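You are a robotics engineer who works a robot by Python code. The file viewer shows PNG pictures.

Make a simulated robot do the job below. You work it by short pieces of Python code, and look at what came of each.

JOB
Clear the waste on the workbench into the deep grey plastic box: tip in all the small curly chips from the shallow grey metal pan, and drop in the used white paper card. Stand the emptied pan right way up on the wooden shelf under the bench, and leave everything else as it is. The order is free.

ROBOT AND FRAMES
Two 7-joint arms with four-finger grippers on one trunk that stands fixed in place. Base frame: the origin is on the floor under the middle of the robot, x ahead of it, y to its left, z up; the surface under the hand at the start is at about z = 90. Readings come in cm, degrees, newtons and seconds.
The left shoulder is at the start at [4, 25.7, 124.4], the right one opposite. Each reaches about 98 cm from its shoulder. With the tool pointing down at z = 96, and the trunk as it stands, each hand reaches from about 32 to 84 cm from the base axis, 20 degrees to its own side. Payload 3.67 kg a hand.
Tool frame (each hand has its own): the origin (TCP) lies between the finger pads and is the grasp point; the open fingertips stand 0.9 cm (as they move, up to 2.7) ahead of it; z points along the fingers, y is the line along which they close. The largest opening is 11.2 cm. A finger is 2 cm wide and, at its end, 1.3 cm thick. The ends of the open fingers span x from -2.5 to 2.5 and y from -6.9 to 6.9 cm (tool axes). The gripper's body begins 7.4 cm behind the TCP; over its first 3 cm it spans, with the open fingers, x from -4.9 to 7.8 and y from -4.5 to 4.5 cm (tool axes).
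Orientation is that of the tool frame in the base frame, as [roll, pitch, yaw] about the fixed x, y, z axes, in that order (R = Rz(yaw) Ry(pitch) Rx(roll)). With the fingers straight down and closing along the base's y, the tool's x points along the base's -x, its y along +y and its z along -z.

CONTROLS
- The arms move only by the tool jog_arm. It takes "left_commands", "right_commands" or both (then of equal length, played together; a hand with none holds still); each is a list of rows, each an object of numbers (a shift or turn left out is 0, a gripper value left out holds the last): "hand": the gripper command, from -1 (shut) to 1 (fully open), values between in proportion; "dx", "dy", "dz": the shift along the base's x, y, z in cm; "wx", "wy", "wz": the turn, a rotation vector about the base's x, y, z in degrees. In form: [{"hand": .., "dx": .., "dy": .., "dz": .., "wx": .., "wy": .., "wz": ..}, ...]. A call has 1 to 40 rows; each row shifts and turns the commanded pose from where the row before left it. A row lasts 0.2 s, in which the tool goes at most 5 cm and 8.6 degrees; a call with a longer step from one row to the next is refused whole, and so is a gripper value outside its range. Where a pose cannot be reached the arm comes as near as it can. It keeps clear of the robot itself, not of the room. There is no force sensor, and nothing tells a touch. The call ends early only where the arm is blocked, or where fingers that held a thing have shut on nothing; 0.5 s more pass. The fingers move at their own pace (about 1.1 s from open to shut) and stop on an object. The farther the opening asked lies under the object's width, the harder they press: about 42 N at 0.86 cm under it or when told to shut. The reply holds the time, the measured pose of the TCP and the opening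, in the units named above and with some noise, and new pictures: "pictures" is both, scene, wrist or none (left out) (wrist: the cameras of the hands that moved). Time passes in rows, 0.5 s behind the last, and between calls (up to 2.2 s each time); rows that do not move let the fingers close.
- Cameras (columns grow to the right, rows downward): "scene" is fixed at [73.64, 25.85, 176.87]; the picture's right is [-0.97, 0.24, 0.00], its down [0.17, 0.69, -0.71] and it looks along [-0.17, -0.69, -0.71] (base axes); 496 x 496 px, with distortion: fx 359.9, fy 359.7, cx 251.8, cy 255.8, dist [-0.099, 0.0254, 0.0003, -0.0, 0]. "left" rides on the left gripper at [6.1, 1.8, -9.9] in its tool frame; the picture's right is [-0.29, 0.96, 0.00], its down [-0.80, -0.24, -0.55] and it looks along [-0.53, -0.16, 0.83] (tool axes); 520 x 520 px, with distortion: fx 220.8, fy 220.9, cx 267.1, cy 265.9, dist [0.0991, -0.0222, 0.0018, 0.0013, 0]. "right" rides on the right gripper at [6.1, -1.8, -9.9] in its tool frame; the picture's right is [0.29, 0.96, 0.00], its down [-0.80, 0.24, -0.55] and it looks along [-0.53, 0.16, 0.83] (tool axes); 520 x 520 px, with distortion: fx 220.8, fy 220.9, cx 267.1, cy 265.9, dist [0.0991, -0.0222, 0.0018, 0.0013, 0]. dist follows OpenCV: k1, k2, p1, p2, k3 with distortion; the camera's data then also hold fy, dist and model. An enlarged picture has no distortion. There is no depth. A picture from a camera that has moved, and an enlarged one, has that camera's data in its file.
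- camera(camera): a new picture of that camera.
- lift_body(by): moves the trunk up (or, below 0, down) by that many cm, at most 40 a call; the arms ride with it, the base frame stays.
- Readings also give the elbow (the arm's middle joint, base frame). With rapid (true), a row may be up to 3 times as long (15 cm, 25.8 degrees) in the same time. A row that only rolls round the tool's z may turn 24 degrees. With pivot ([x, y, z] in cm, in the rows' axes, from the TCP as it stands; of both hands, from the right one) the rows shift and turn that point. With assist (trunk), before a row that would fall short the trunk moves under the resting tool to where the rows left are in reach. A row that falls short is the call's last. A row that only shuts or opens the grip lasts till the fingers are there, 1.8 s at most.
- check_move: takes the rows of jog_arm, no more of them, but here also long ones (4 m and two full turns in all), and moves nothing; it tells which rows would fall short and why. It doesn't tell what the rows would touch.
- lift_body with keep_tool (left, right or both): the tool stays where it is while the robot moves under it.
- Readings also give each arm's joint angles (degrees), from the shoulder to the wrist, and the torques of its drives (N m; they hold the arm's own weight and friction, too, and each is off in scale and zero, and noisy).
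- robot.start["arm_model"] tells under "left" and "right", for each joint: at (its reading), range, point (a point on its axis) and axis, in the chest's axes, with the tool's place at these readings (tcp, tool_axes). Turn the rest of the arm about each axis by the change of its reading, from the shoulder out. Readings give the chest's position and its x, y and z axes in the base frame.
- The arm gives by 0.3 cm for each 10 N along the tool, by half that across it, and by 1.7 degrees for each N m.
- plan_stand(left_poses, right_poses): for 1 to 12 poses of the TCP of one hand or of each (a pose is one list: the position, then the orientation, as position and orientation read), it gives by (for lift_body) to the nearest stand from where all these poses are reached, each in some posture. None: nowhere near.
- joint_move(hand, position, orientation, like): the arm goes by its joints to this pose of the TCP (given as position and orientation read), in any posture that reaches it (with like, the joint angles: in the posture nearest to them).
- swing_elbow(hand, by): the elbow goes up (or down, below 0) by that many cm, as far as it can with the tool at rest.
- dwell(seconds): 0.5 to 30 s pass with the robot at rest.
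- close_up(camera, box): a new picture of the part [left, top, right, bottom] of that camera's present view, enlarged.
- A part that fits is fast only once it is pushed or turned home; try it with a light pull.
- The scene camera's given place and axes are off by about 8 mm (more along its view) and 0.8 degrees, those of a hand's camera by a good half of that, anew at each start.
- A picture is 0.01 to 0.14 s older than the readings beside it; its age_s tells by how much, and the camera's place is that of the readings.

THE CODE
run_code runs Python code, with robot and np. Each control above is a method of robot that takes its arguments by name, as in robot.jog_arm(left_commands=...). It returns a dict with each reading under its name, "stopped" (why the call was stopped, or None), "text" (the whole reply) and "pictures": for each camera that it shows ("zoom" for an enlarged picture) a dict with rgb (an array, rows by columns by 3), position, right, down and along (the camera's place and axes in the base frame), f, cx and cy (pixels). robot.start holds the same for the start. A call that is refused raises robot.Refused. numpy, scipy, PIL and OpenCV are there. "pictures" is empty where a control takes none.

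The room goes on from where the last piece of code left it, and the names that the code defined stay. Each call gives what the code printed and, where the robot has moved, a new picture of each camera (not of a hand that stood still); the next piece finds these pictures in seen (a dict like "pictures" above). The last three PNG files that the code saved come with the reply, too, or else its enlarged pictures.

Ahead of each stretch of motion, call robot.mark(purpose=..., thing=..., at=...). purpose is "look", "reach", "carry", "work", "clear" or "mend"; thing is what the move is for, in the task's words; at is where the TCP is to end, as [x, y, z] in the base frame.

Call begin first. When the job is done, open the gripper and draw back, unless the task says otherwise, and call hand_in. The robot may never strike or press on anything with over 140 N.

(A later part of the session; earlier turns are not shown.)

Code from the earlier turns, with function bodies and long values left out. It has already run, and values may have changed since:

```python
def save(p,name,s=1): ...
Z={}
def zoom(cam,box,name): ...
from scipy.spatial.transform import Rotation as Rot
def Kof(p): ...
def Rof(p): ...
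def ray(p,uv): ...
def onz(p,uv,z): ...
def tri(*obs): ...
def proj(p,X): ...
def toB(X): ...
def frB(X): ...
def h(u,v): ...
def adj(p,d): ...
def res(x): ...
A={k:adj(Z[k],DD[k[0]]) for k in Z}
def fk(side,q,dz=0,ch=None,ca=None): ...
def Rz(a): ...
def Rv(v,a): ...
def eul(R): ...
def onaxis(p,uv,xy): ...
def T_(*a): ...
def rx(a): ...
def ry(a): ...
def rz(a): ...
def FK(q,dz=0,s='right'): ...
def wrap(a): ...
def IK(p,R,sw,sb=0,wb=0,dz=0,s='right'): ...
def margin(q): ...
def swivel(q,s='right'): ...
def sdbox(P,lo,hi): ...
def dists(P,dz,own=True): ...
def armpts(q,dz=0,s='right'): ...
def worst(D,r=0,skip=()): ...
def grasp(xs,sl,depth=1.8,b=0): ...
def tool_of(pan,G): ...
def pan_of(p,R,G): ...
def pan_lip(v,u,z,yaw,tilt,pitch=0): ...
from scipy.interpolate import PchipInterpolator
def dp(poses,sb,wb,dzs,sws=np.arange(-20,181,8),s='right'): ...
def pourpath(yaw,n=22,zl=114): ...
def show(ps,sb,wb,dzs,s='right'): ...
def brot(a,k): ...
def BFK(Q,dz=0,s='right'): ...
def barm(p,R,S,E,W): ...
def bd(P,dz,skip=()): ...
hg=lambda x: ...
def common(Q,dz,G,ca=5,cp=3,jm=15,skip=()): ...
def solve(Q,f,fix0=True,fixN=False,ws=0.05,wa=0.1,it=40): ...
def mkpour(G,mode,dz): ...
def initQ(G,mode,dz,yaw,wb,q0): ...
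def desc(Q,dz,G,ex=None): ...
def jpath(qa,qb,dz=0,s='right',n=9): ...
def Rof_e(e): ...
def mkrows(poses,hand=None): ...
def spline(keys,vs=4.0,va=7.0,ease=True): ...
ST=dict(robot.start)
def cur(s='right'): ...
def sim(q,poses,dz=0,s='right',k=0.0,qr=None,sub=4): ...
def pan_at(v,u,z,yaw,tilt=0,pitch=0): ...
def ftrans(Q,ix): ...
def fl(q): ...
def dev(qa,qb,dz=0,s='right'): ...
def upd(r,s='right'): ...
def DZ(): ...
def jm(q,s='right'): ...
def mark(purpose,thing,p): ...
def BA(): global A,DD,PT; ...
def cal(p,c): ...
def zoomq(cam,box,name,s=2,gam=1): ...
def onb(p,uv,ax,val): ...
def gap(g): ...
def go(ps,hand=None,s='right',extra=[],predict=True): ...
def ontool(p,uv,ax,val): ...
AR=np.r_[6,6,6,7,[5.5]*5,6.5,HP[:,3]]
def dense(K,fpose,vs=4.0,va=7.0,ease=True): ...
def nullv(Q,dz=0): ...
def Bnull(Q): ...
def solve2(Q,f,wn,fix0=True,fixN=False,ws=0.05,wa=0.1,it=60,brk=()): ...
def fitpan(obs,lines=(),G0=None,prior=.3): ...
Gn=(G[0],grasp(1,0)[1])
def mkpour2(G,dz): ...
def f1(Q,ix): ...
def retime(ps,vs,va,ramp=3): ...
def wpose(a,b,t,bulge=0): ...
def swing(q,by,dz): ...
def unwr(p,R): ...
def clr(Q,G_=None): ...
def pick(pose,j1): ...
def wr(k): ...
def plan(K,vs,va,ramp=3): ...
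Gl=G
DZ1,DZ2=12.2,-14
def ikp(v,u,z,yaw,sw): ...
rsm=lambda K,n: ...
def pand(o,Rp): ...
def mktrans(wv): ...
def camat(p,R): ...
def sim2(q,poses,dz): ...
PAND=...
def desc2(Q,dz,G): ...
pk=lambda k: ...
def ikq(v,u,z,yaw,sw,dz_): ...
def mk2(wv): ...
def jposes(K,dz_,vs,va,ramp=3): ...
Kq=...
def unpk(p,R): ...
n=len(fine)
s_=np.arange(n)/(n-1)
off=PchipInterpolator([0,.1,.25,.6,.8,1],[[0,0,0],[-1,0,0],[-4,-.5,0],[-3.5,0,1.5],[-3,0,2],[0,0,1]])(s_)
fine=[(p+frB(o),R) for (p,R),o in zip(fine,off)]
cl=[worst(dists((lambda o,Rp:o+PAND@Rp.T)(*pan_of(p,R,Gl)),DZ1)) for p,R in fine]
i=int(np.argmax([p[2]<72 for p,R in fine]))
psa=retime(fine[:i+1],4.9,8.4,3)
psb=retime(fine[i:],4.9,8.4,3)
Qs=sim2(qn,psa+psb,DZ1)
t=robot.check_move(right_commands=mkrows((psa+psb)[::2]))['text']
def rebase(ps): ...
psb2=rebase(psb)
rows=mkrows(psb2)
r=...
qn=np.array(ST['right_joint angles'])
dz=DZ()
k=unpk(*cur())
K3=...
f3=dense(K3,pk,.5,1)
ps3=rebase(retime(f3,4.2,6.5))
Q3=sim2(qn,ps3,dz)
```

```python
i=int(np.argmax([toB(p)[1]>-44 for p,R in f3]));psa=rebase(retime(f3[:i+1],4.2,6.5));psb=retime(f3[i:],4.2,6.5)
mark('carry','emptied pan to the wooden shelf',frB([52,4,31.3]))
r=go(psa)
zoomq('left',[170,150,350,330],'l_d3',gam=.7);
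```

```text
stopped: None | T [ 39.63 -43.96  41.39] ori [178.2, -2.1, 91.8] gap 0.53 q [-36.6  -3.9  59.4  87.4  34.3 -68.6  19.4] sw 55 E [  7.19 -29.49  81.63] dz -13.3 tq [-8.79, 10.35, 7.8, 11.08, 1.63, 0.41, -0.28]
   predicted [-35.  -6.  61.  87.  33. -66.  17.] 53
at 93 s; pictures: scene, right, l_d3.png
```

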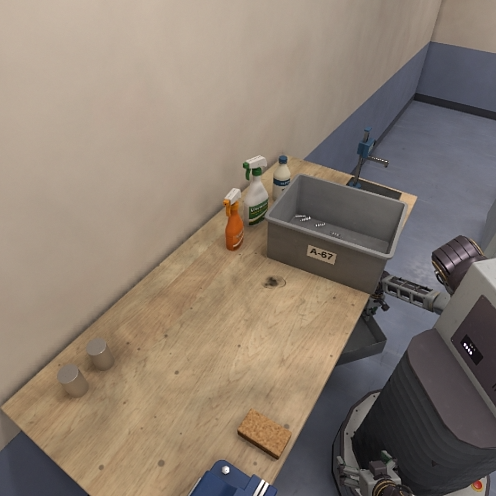

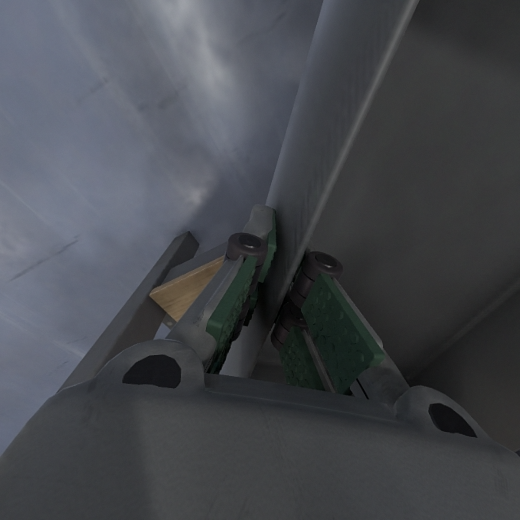

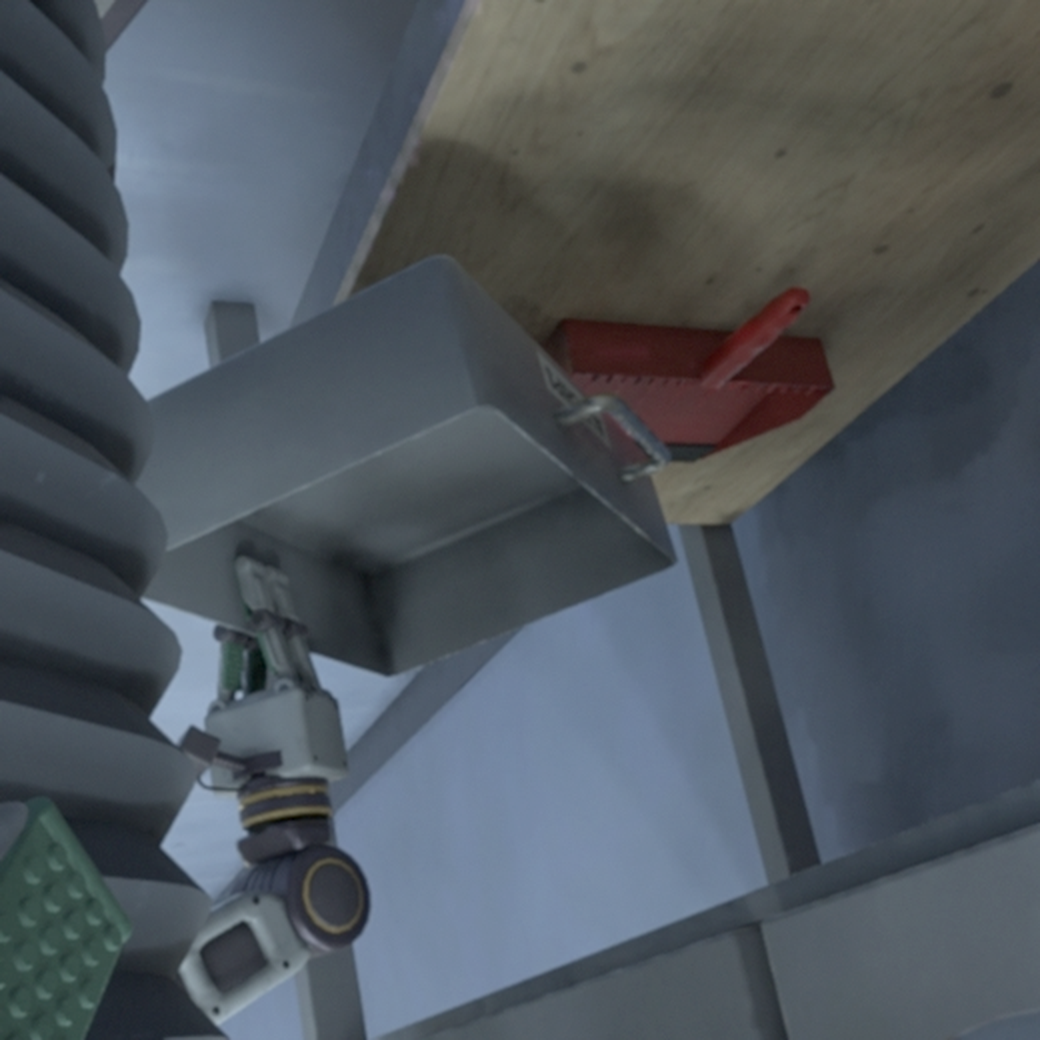

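```python
G2=fitpan([('l_d3',h(485,406),(26.1,17.6,0)),('l_d3',h(674,563),(26.1,-17.6,0)),('l_d3',h(390,675),(0,-17.6,0)),('l_d3',h(443,256),(26.1,17.6,-9.9))],G0=Gl);print(G2)
qn=np.array(ST['right_joint angles']);psb2=rebase(psb)
m=min(worst(dists((lambda o,Rp:o+PAND@Rp.T)(*pan_of(p,R,G2)),dz),skip=('shelf',)) for p,R in f3[i:]);m2=min((lambda o,Rp:o+PAND@Rp.T)(*pan_of(p,R,G2))[:,2].min() for p,R in psb2)
t=robot.check_move(right_commands=mkrows(psb2)+[{'dz':-4}])['text'];print(m,m2,t)
if m[0]>3 and m2>26 and 'every row' in t:
    mark('carry','emptied pan to the wooden shelf',frB([52,4,31.3]))
    r=go(psb2)
    zoomq('left',[240,40,480,280],'l_d4',gam=.7);
```

```text
fit 1.4 [-0.24 -0.04  0.01  0.09  1.75 -0.31] c [0.07 0.01 1.  ] low 32.1
(array([-0.21,  0.48, -2.95]), array([[ 0.  ,  1.  ,  0.08],
       [ 1.  , -0.  , -0.01],
       [-0.01,  0.08, -1.  ]]))
(3.4, 'dusth') 26.569306188585053 every row is in reach
stopped: None | T [51.9   4.61 34.49] ori [176.4, 2.1, 53.6] gap 0.6 q [ -3.7  -4.1  14.7  70.5  -6.9 -63.3 114.3] sw -6 E [ 20.41 -13.49  75.82] dz -12.8 tq [16.17, 2.96, -1.39, 13.81, -0.93, 1.77, -0.15]
   predicted [  6. -21.  43.  71. -22. -59.  93.] -37
at 98 s; pictures: scene, right, l_d4.png
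```

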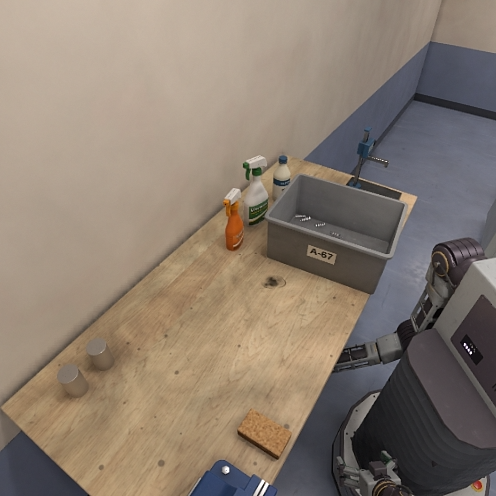

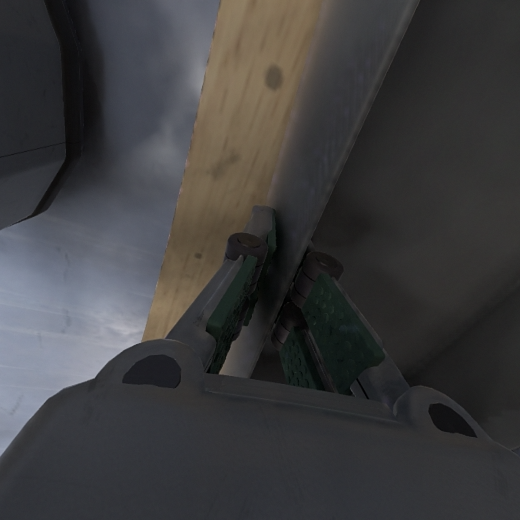

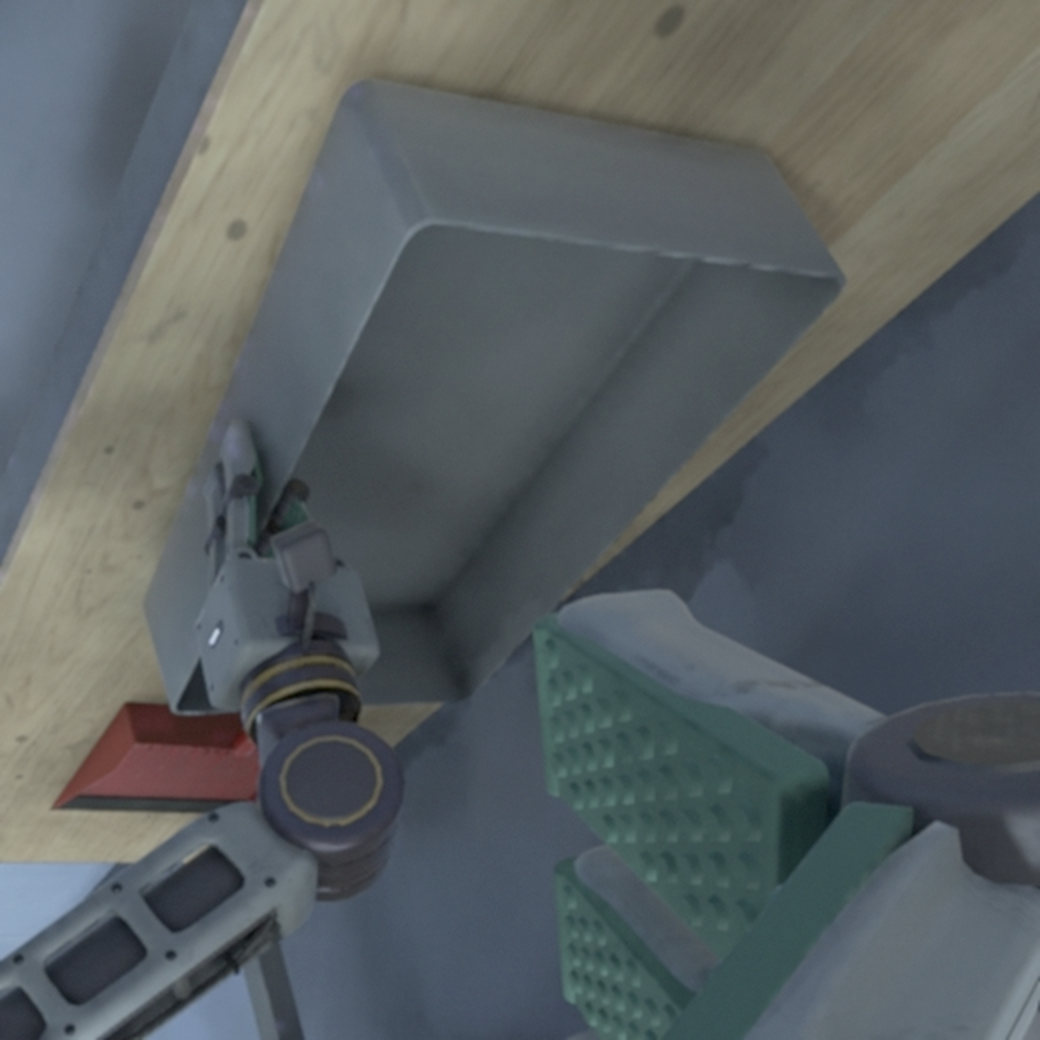

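```python
A['r4']=cal(seen['right'],'r')
a=T_(('r4',(273,76)),('l_d4',h(237,230)));b=T_(('r4',(198,255)),('l_d4',h(108,450)));print(a[1:],b[1:])
zs=(a[0][2]+b[0][2])/2
G3=fitpan([('l_d4',h(420,224),(0,17.6,0)),('l_d4',h(843,281),(26.1,17.6,0)),('l_d4',h(466,697),(26.1,-17.6,0)),('l_d4',h(172,711),(0,-17.6,0)),('l_d4',h(354,86),(0,17.6,-9.9))],G0=G2);print(G3)
p0,R0=cur();o,Rp=pan_of(p0,R0,G3);yaw=np.degrees(np.arctan2(Rp[1,0],Rp[0,0]))
R1=rz(yaw)@ry(-.7)@Gn[1];p1=p0.copy();p1[2]=zs+(96.93-89.88)-.15
print(zs,p1,np.degrees(Rot.from_matrix(R1@R0.T).as_rotvec()))
assert 23.6<zs<24.8
w=Rot.from_matrix(R1@R0.T).as_rotvec()
ps=[(p0+(p1-p0)*s,Rot.from_rotvec(w*u).as_matrix()@R0) for s,u in [(0,0),(.2,0),(.45,0),(.65,.1),(.8,.4),(.92,.75),(1,1)]]
mark('carry','emptied pan to the wooden shelf',p1)
r=go(ps)
zoomq('left',[240,40,480,280],'l_d5',gam=.7);
```

```text
(array([49.29, 12.43, 24.69]), array([0.07, 0.07])) (array([48.24, -3.01, 24.7 ]), array([0.01, 0.01]))
fit 3.8 [ 0.28  0.13 -0.    0.04  0.34 -0.16] c [0.02 0.03 1.  ] low 26.1
(array([-0.5 ,  0.35, -2.95]), array([[ 0.  ,  1.  ,  0.09],
       [ 1.  , -0.  , -0.01],
       [-0.01,  0.09, -1.  ]]))
24.697262103547104 [ 39.96 -33.44  31.6 ] [ 3.41  1.09 -0.04]
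stopped: None | T [52.12  4.36 31.69] ori [178.5, 0.4, 53.9] gap 0.31 q [ -0.3  -2.2  15.6  61.9  -3.3 -59.5 112.1] sw -4 E [ 22.76 -12.62  76.13] dz -13.0 tq [12.89, 4.65, -0.89, 11.41, -0.37, 0.97, -0.33]
   predicted [  1.  -2.  16.  60.  -3. -60. 112.] -5
at 101 s; pictures: scene, right, l_d5.png
```

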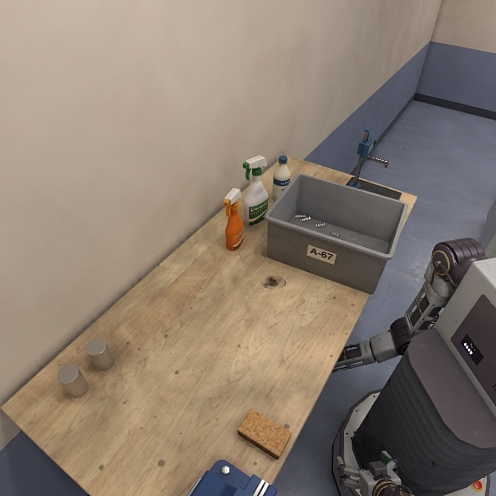

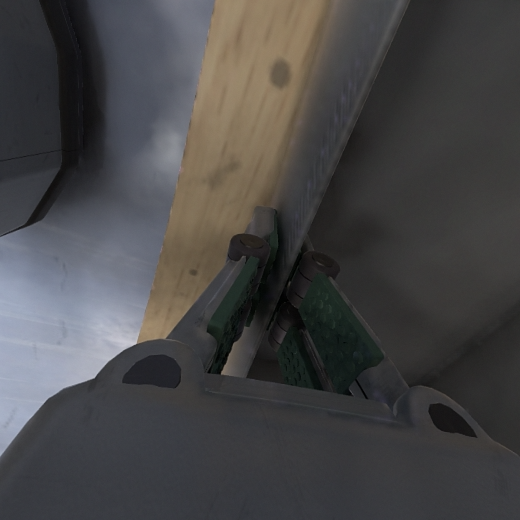

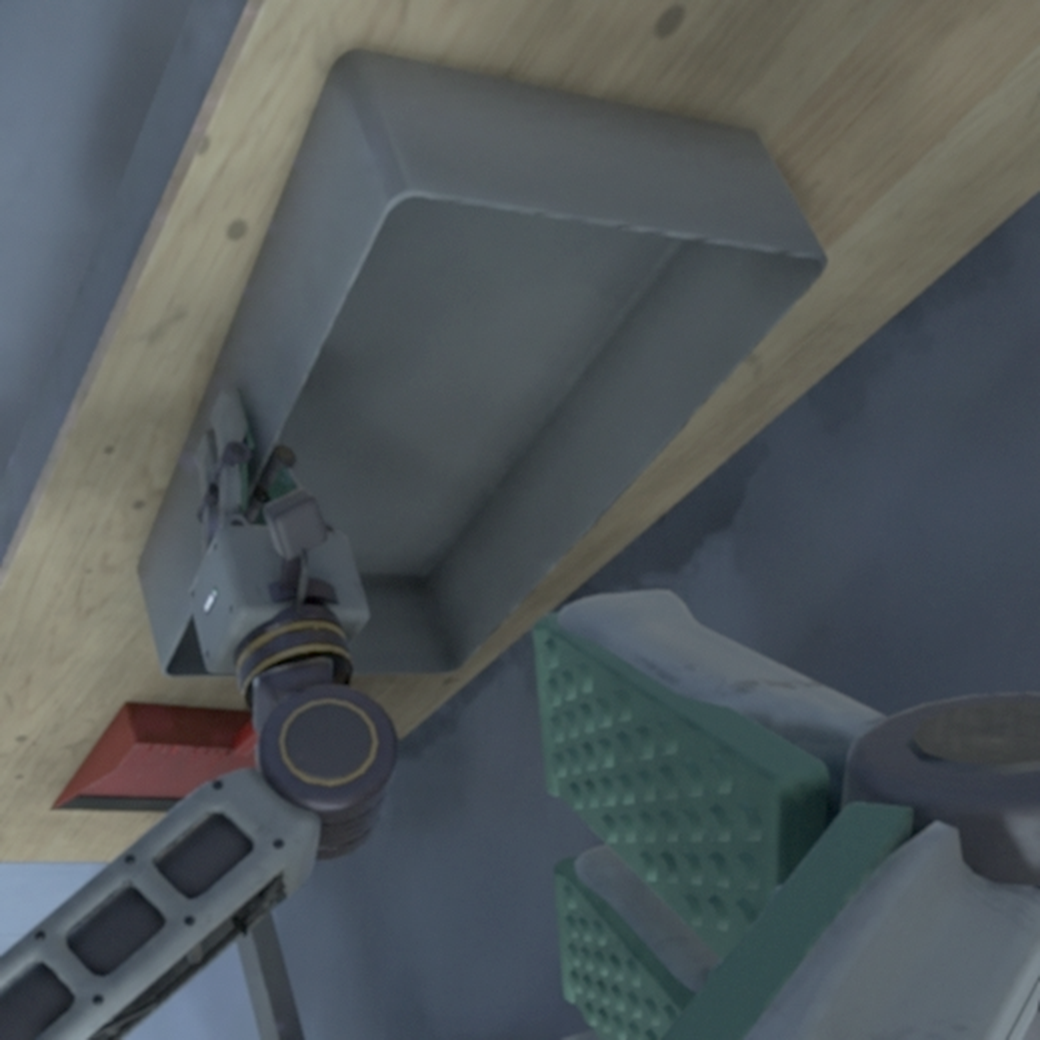

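```python
p0,R0=cur();qn=np.array(ST['right_joint angles']);dz=DZ()
ps0=[(p0,R0),(p0+[0,0,-.25],R0)];pa=ps0[-1][0]
ps=retime(spline([(pa,R0),(pa+[0,0,3.5],R0),(pa+frB([-2,-.3,6.2]),R0),(pa+frB([-9,-4,7.8]),R0),(frB([37,-8,43]),rz(-5)@R0)],.5,1),3.5,6,2)
Qs=sim2(qn,ps,dz);print([worst(dists(armpts(q,dz)[0],dz,False),AR,skip=('shelf',)) for q in Qs]);print([toB(p).round(1).tolist() for p,R in ps])
rows=mkrows(ps0)+[{},{'hand':gap(6)}]+mkrows(ps,1)
t=robot.check_move(right_commands=rows)['text'];print(t)
if 'every row' in t:
    mark('clear','emptied pan on the wooden shelf',ps[-1][0])
    r=upd(robot.jog_arm(right_commands=rows))
    zoomq('left',[220,40,460,280],'l_e1',gam=.7);zoomq('left',[170,110,350,290],'l_e2',gam=.7);zoomq('scene',[200,110,420,330],'s_e1');
```

```text
[(5.6, 'apron'), (5.4, 'apron'), (5.0, 'apron'), (4.1, 'apron'), (5.1, 'apron'), (5.7, 'apron'), (5.5, 'apron'), (5.2, 'apron'), (5.1, 'apron'), (5.0, 'apron'), (5.0, 'apron')]
[[52.1, 4.4, 31.4], [52.1, 4.4, 32.4], [52.1, 4.4, 34.8], [50.4, 4.1, 37.5], [47.4, 3.0, 38.4], [44.5, 1.5, 38.9], [42.1, -0.7, 39.7], [40.0, -3.0, 40.7], [38.3, -5.4, 41.8], [37.3, -7.2, 42.6], [37.0, -8.0, 43.0]]
every row is in reach
stopped: None | T [37.08 -8.2  42.76] ori [179.1, 0.6, 48.6] gap 11.19 q [-38.2  -5.7  11.7 108.7   2.  -69.7 117.9] sw 8 E [  5.72 -26.76  81.4 ] dz -13.3 tq [-2.77, 0.15, -0.4, 8.33, -0.18, 0.13, -0.1]
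at 105 s; pictures: scene, right, l_e1.png, l_e2.png, s_e1.png
```

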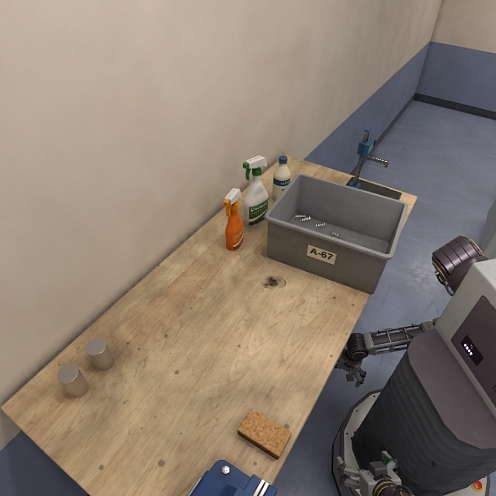

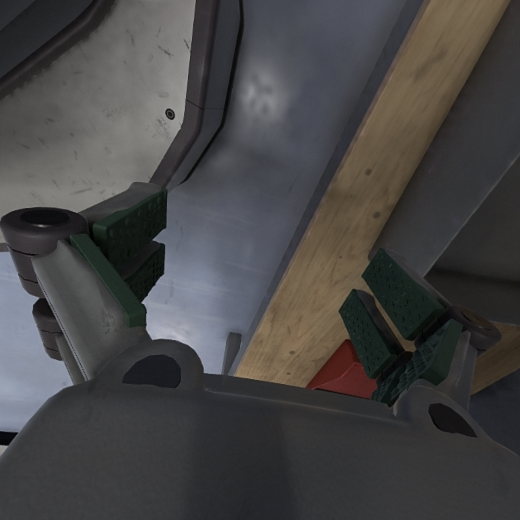

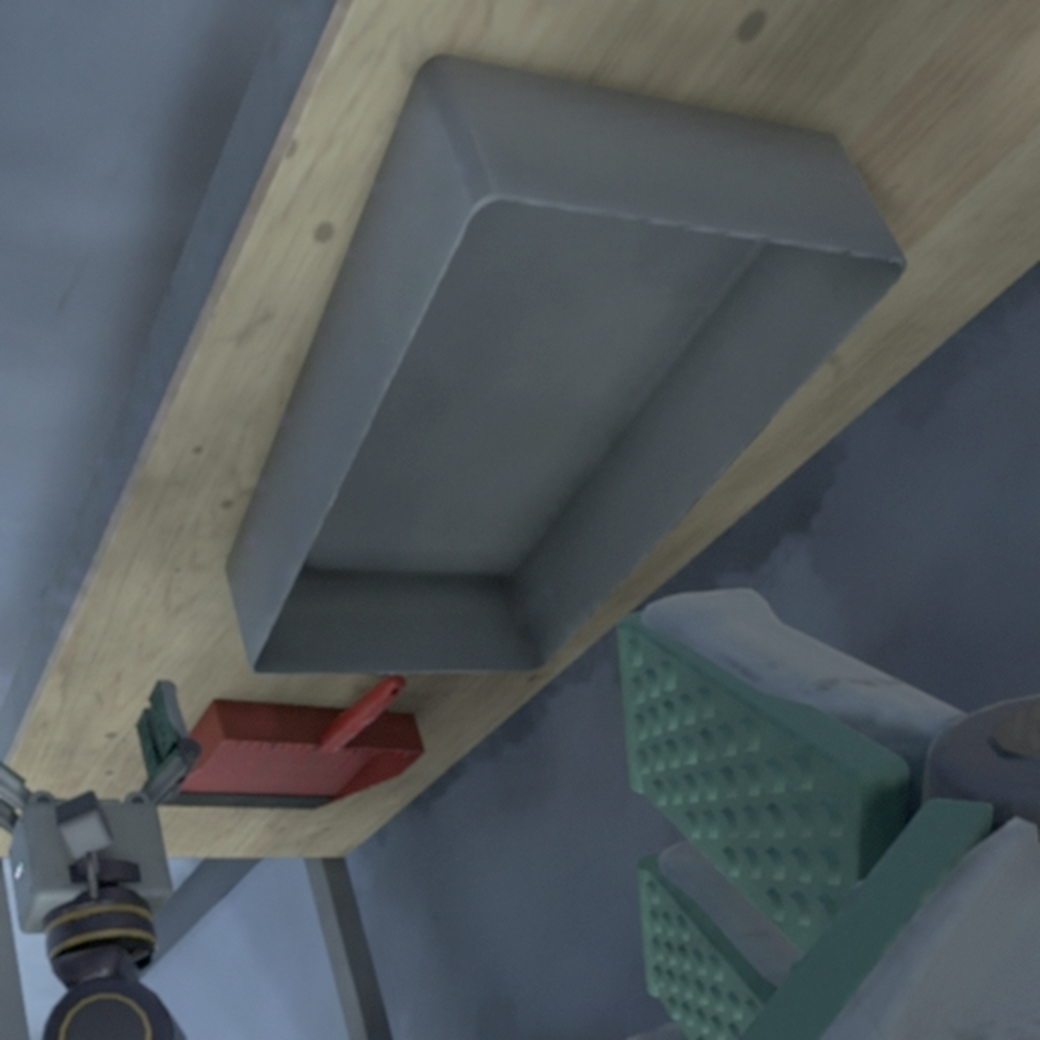

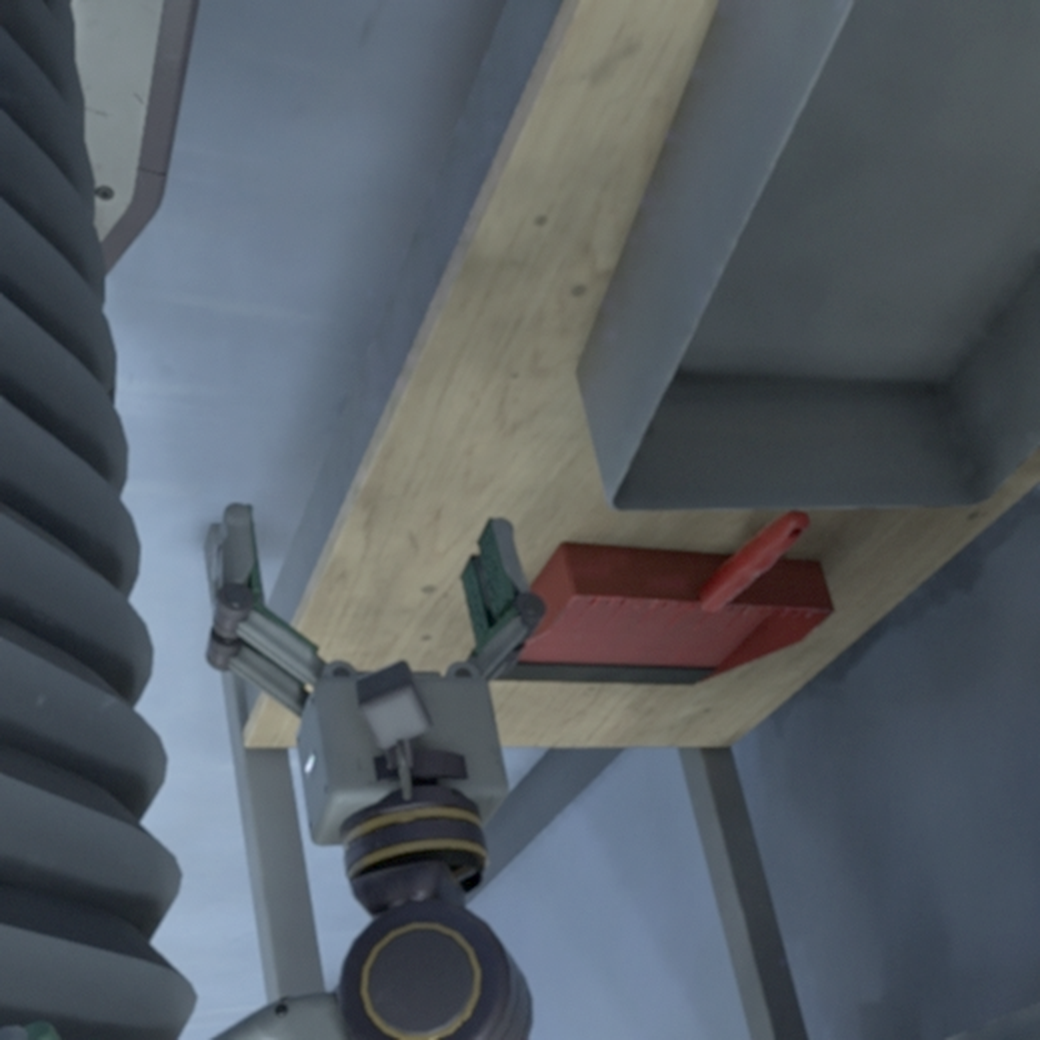

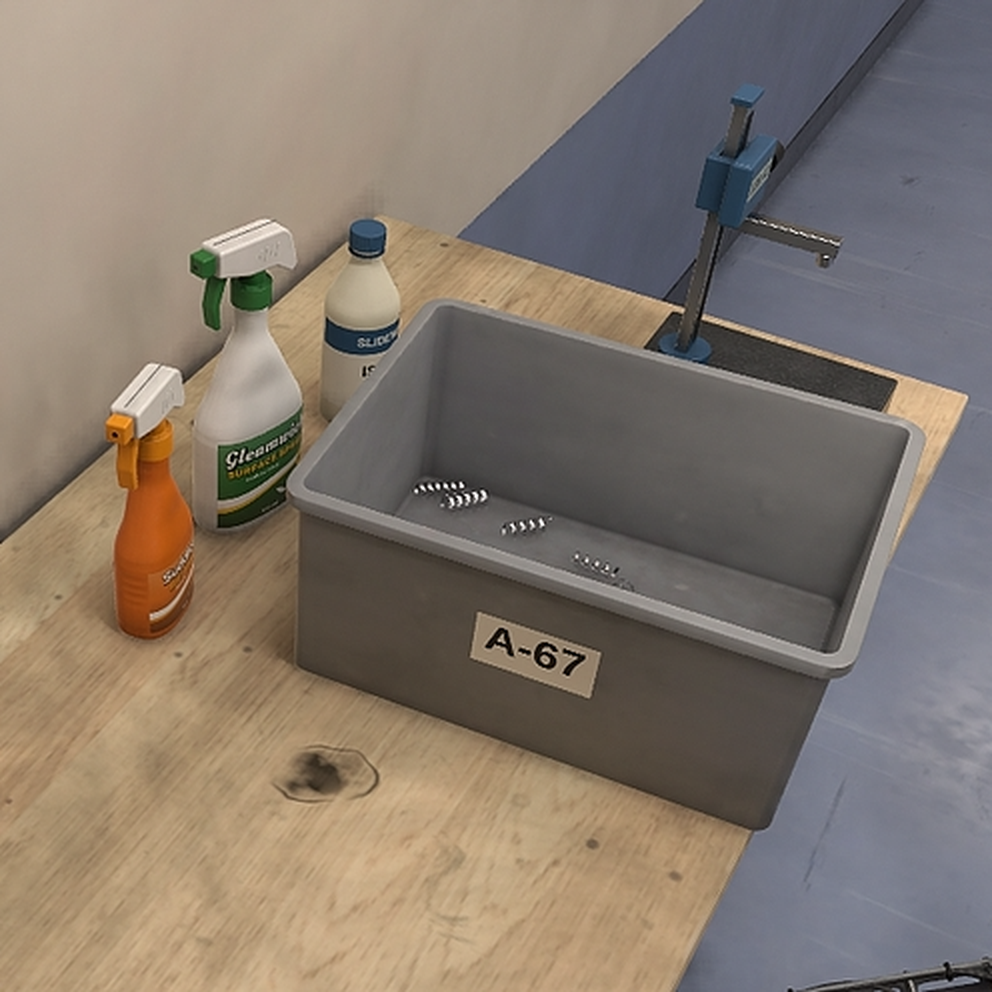

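Request:
hand_in()

```text
Handed in.
```

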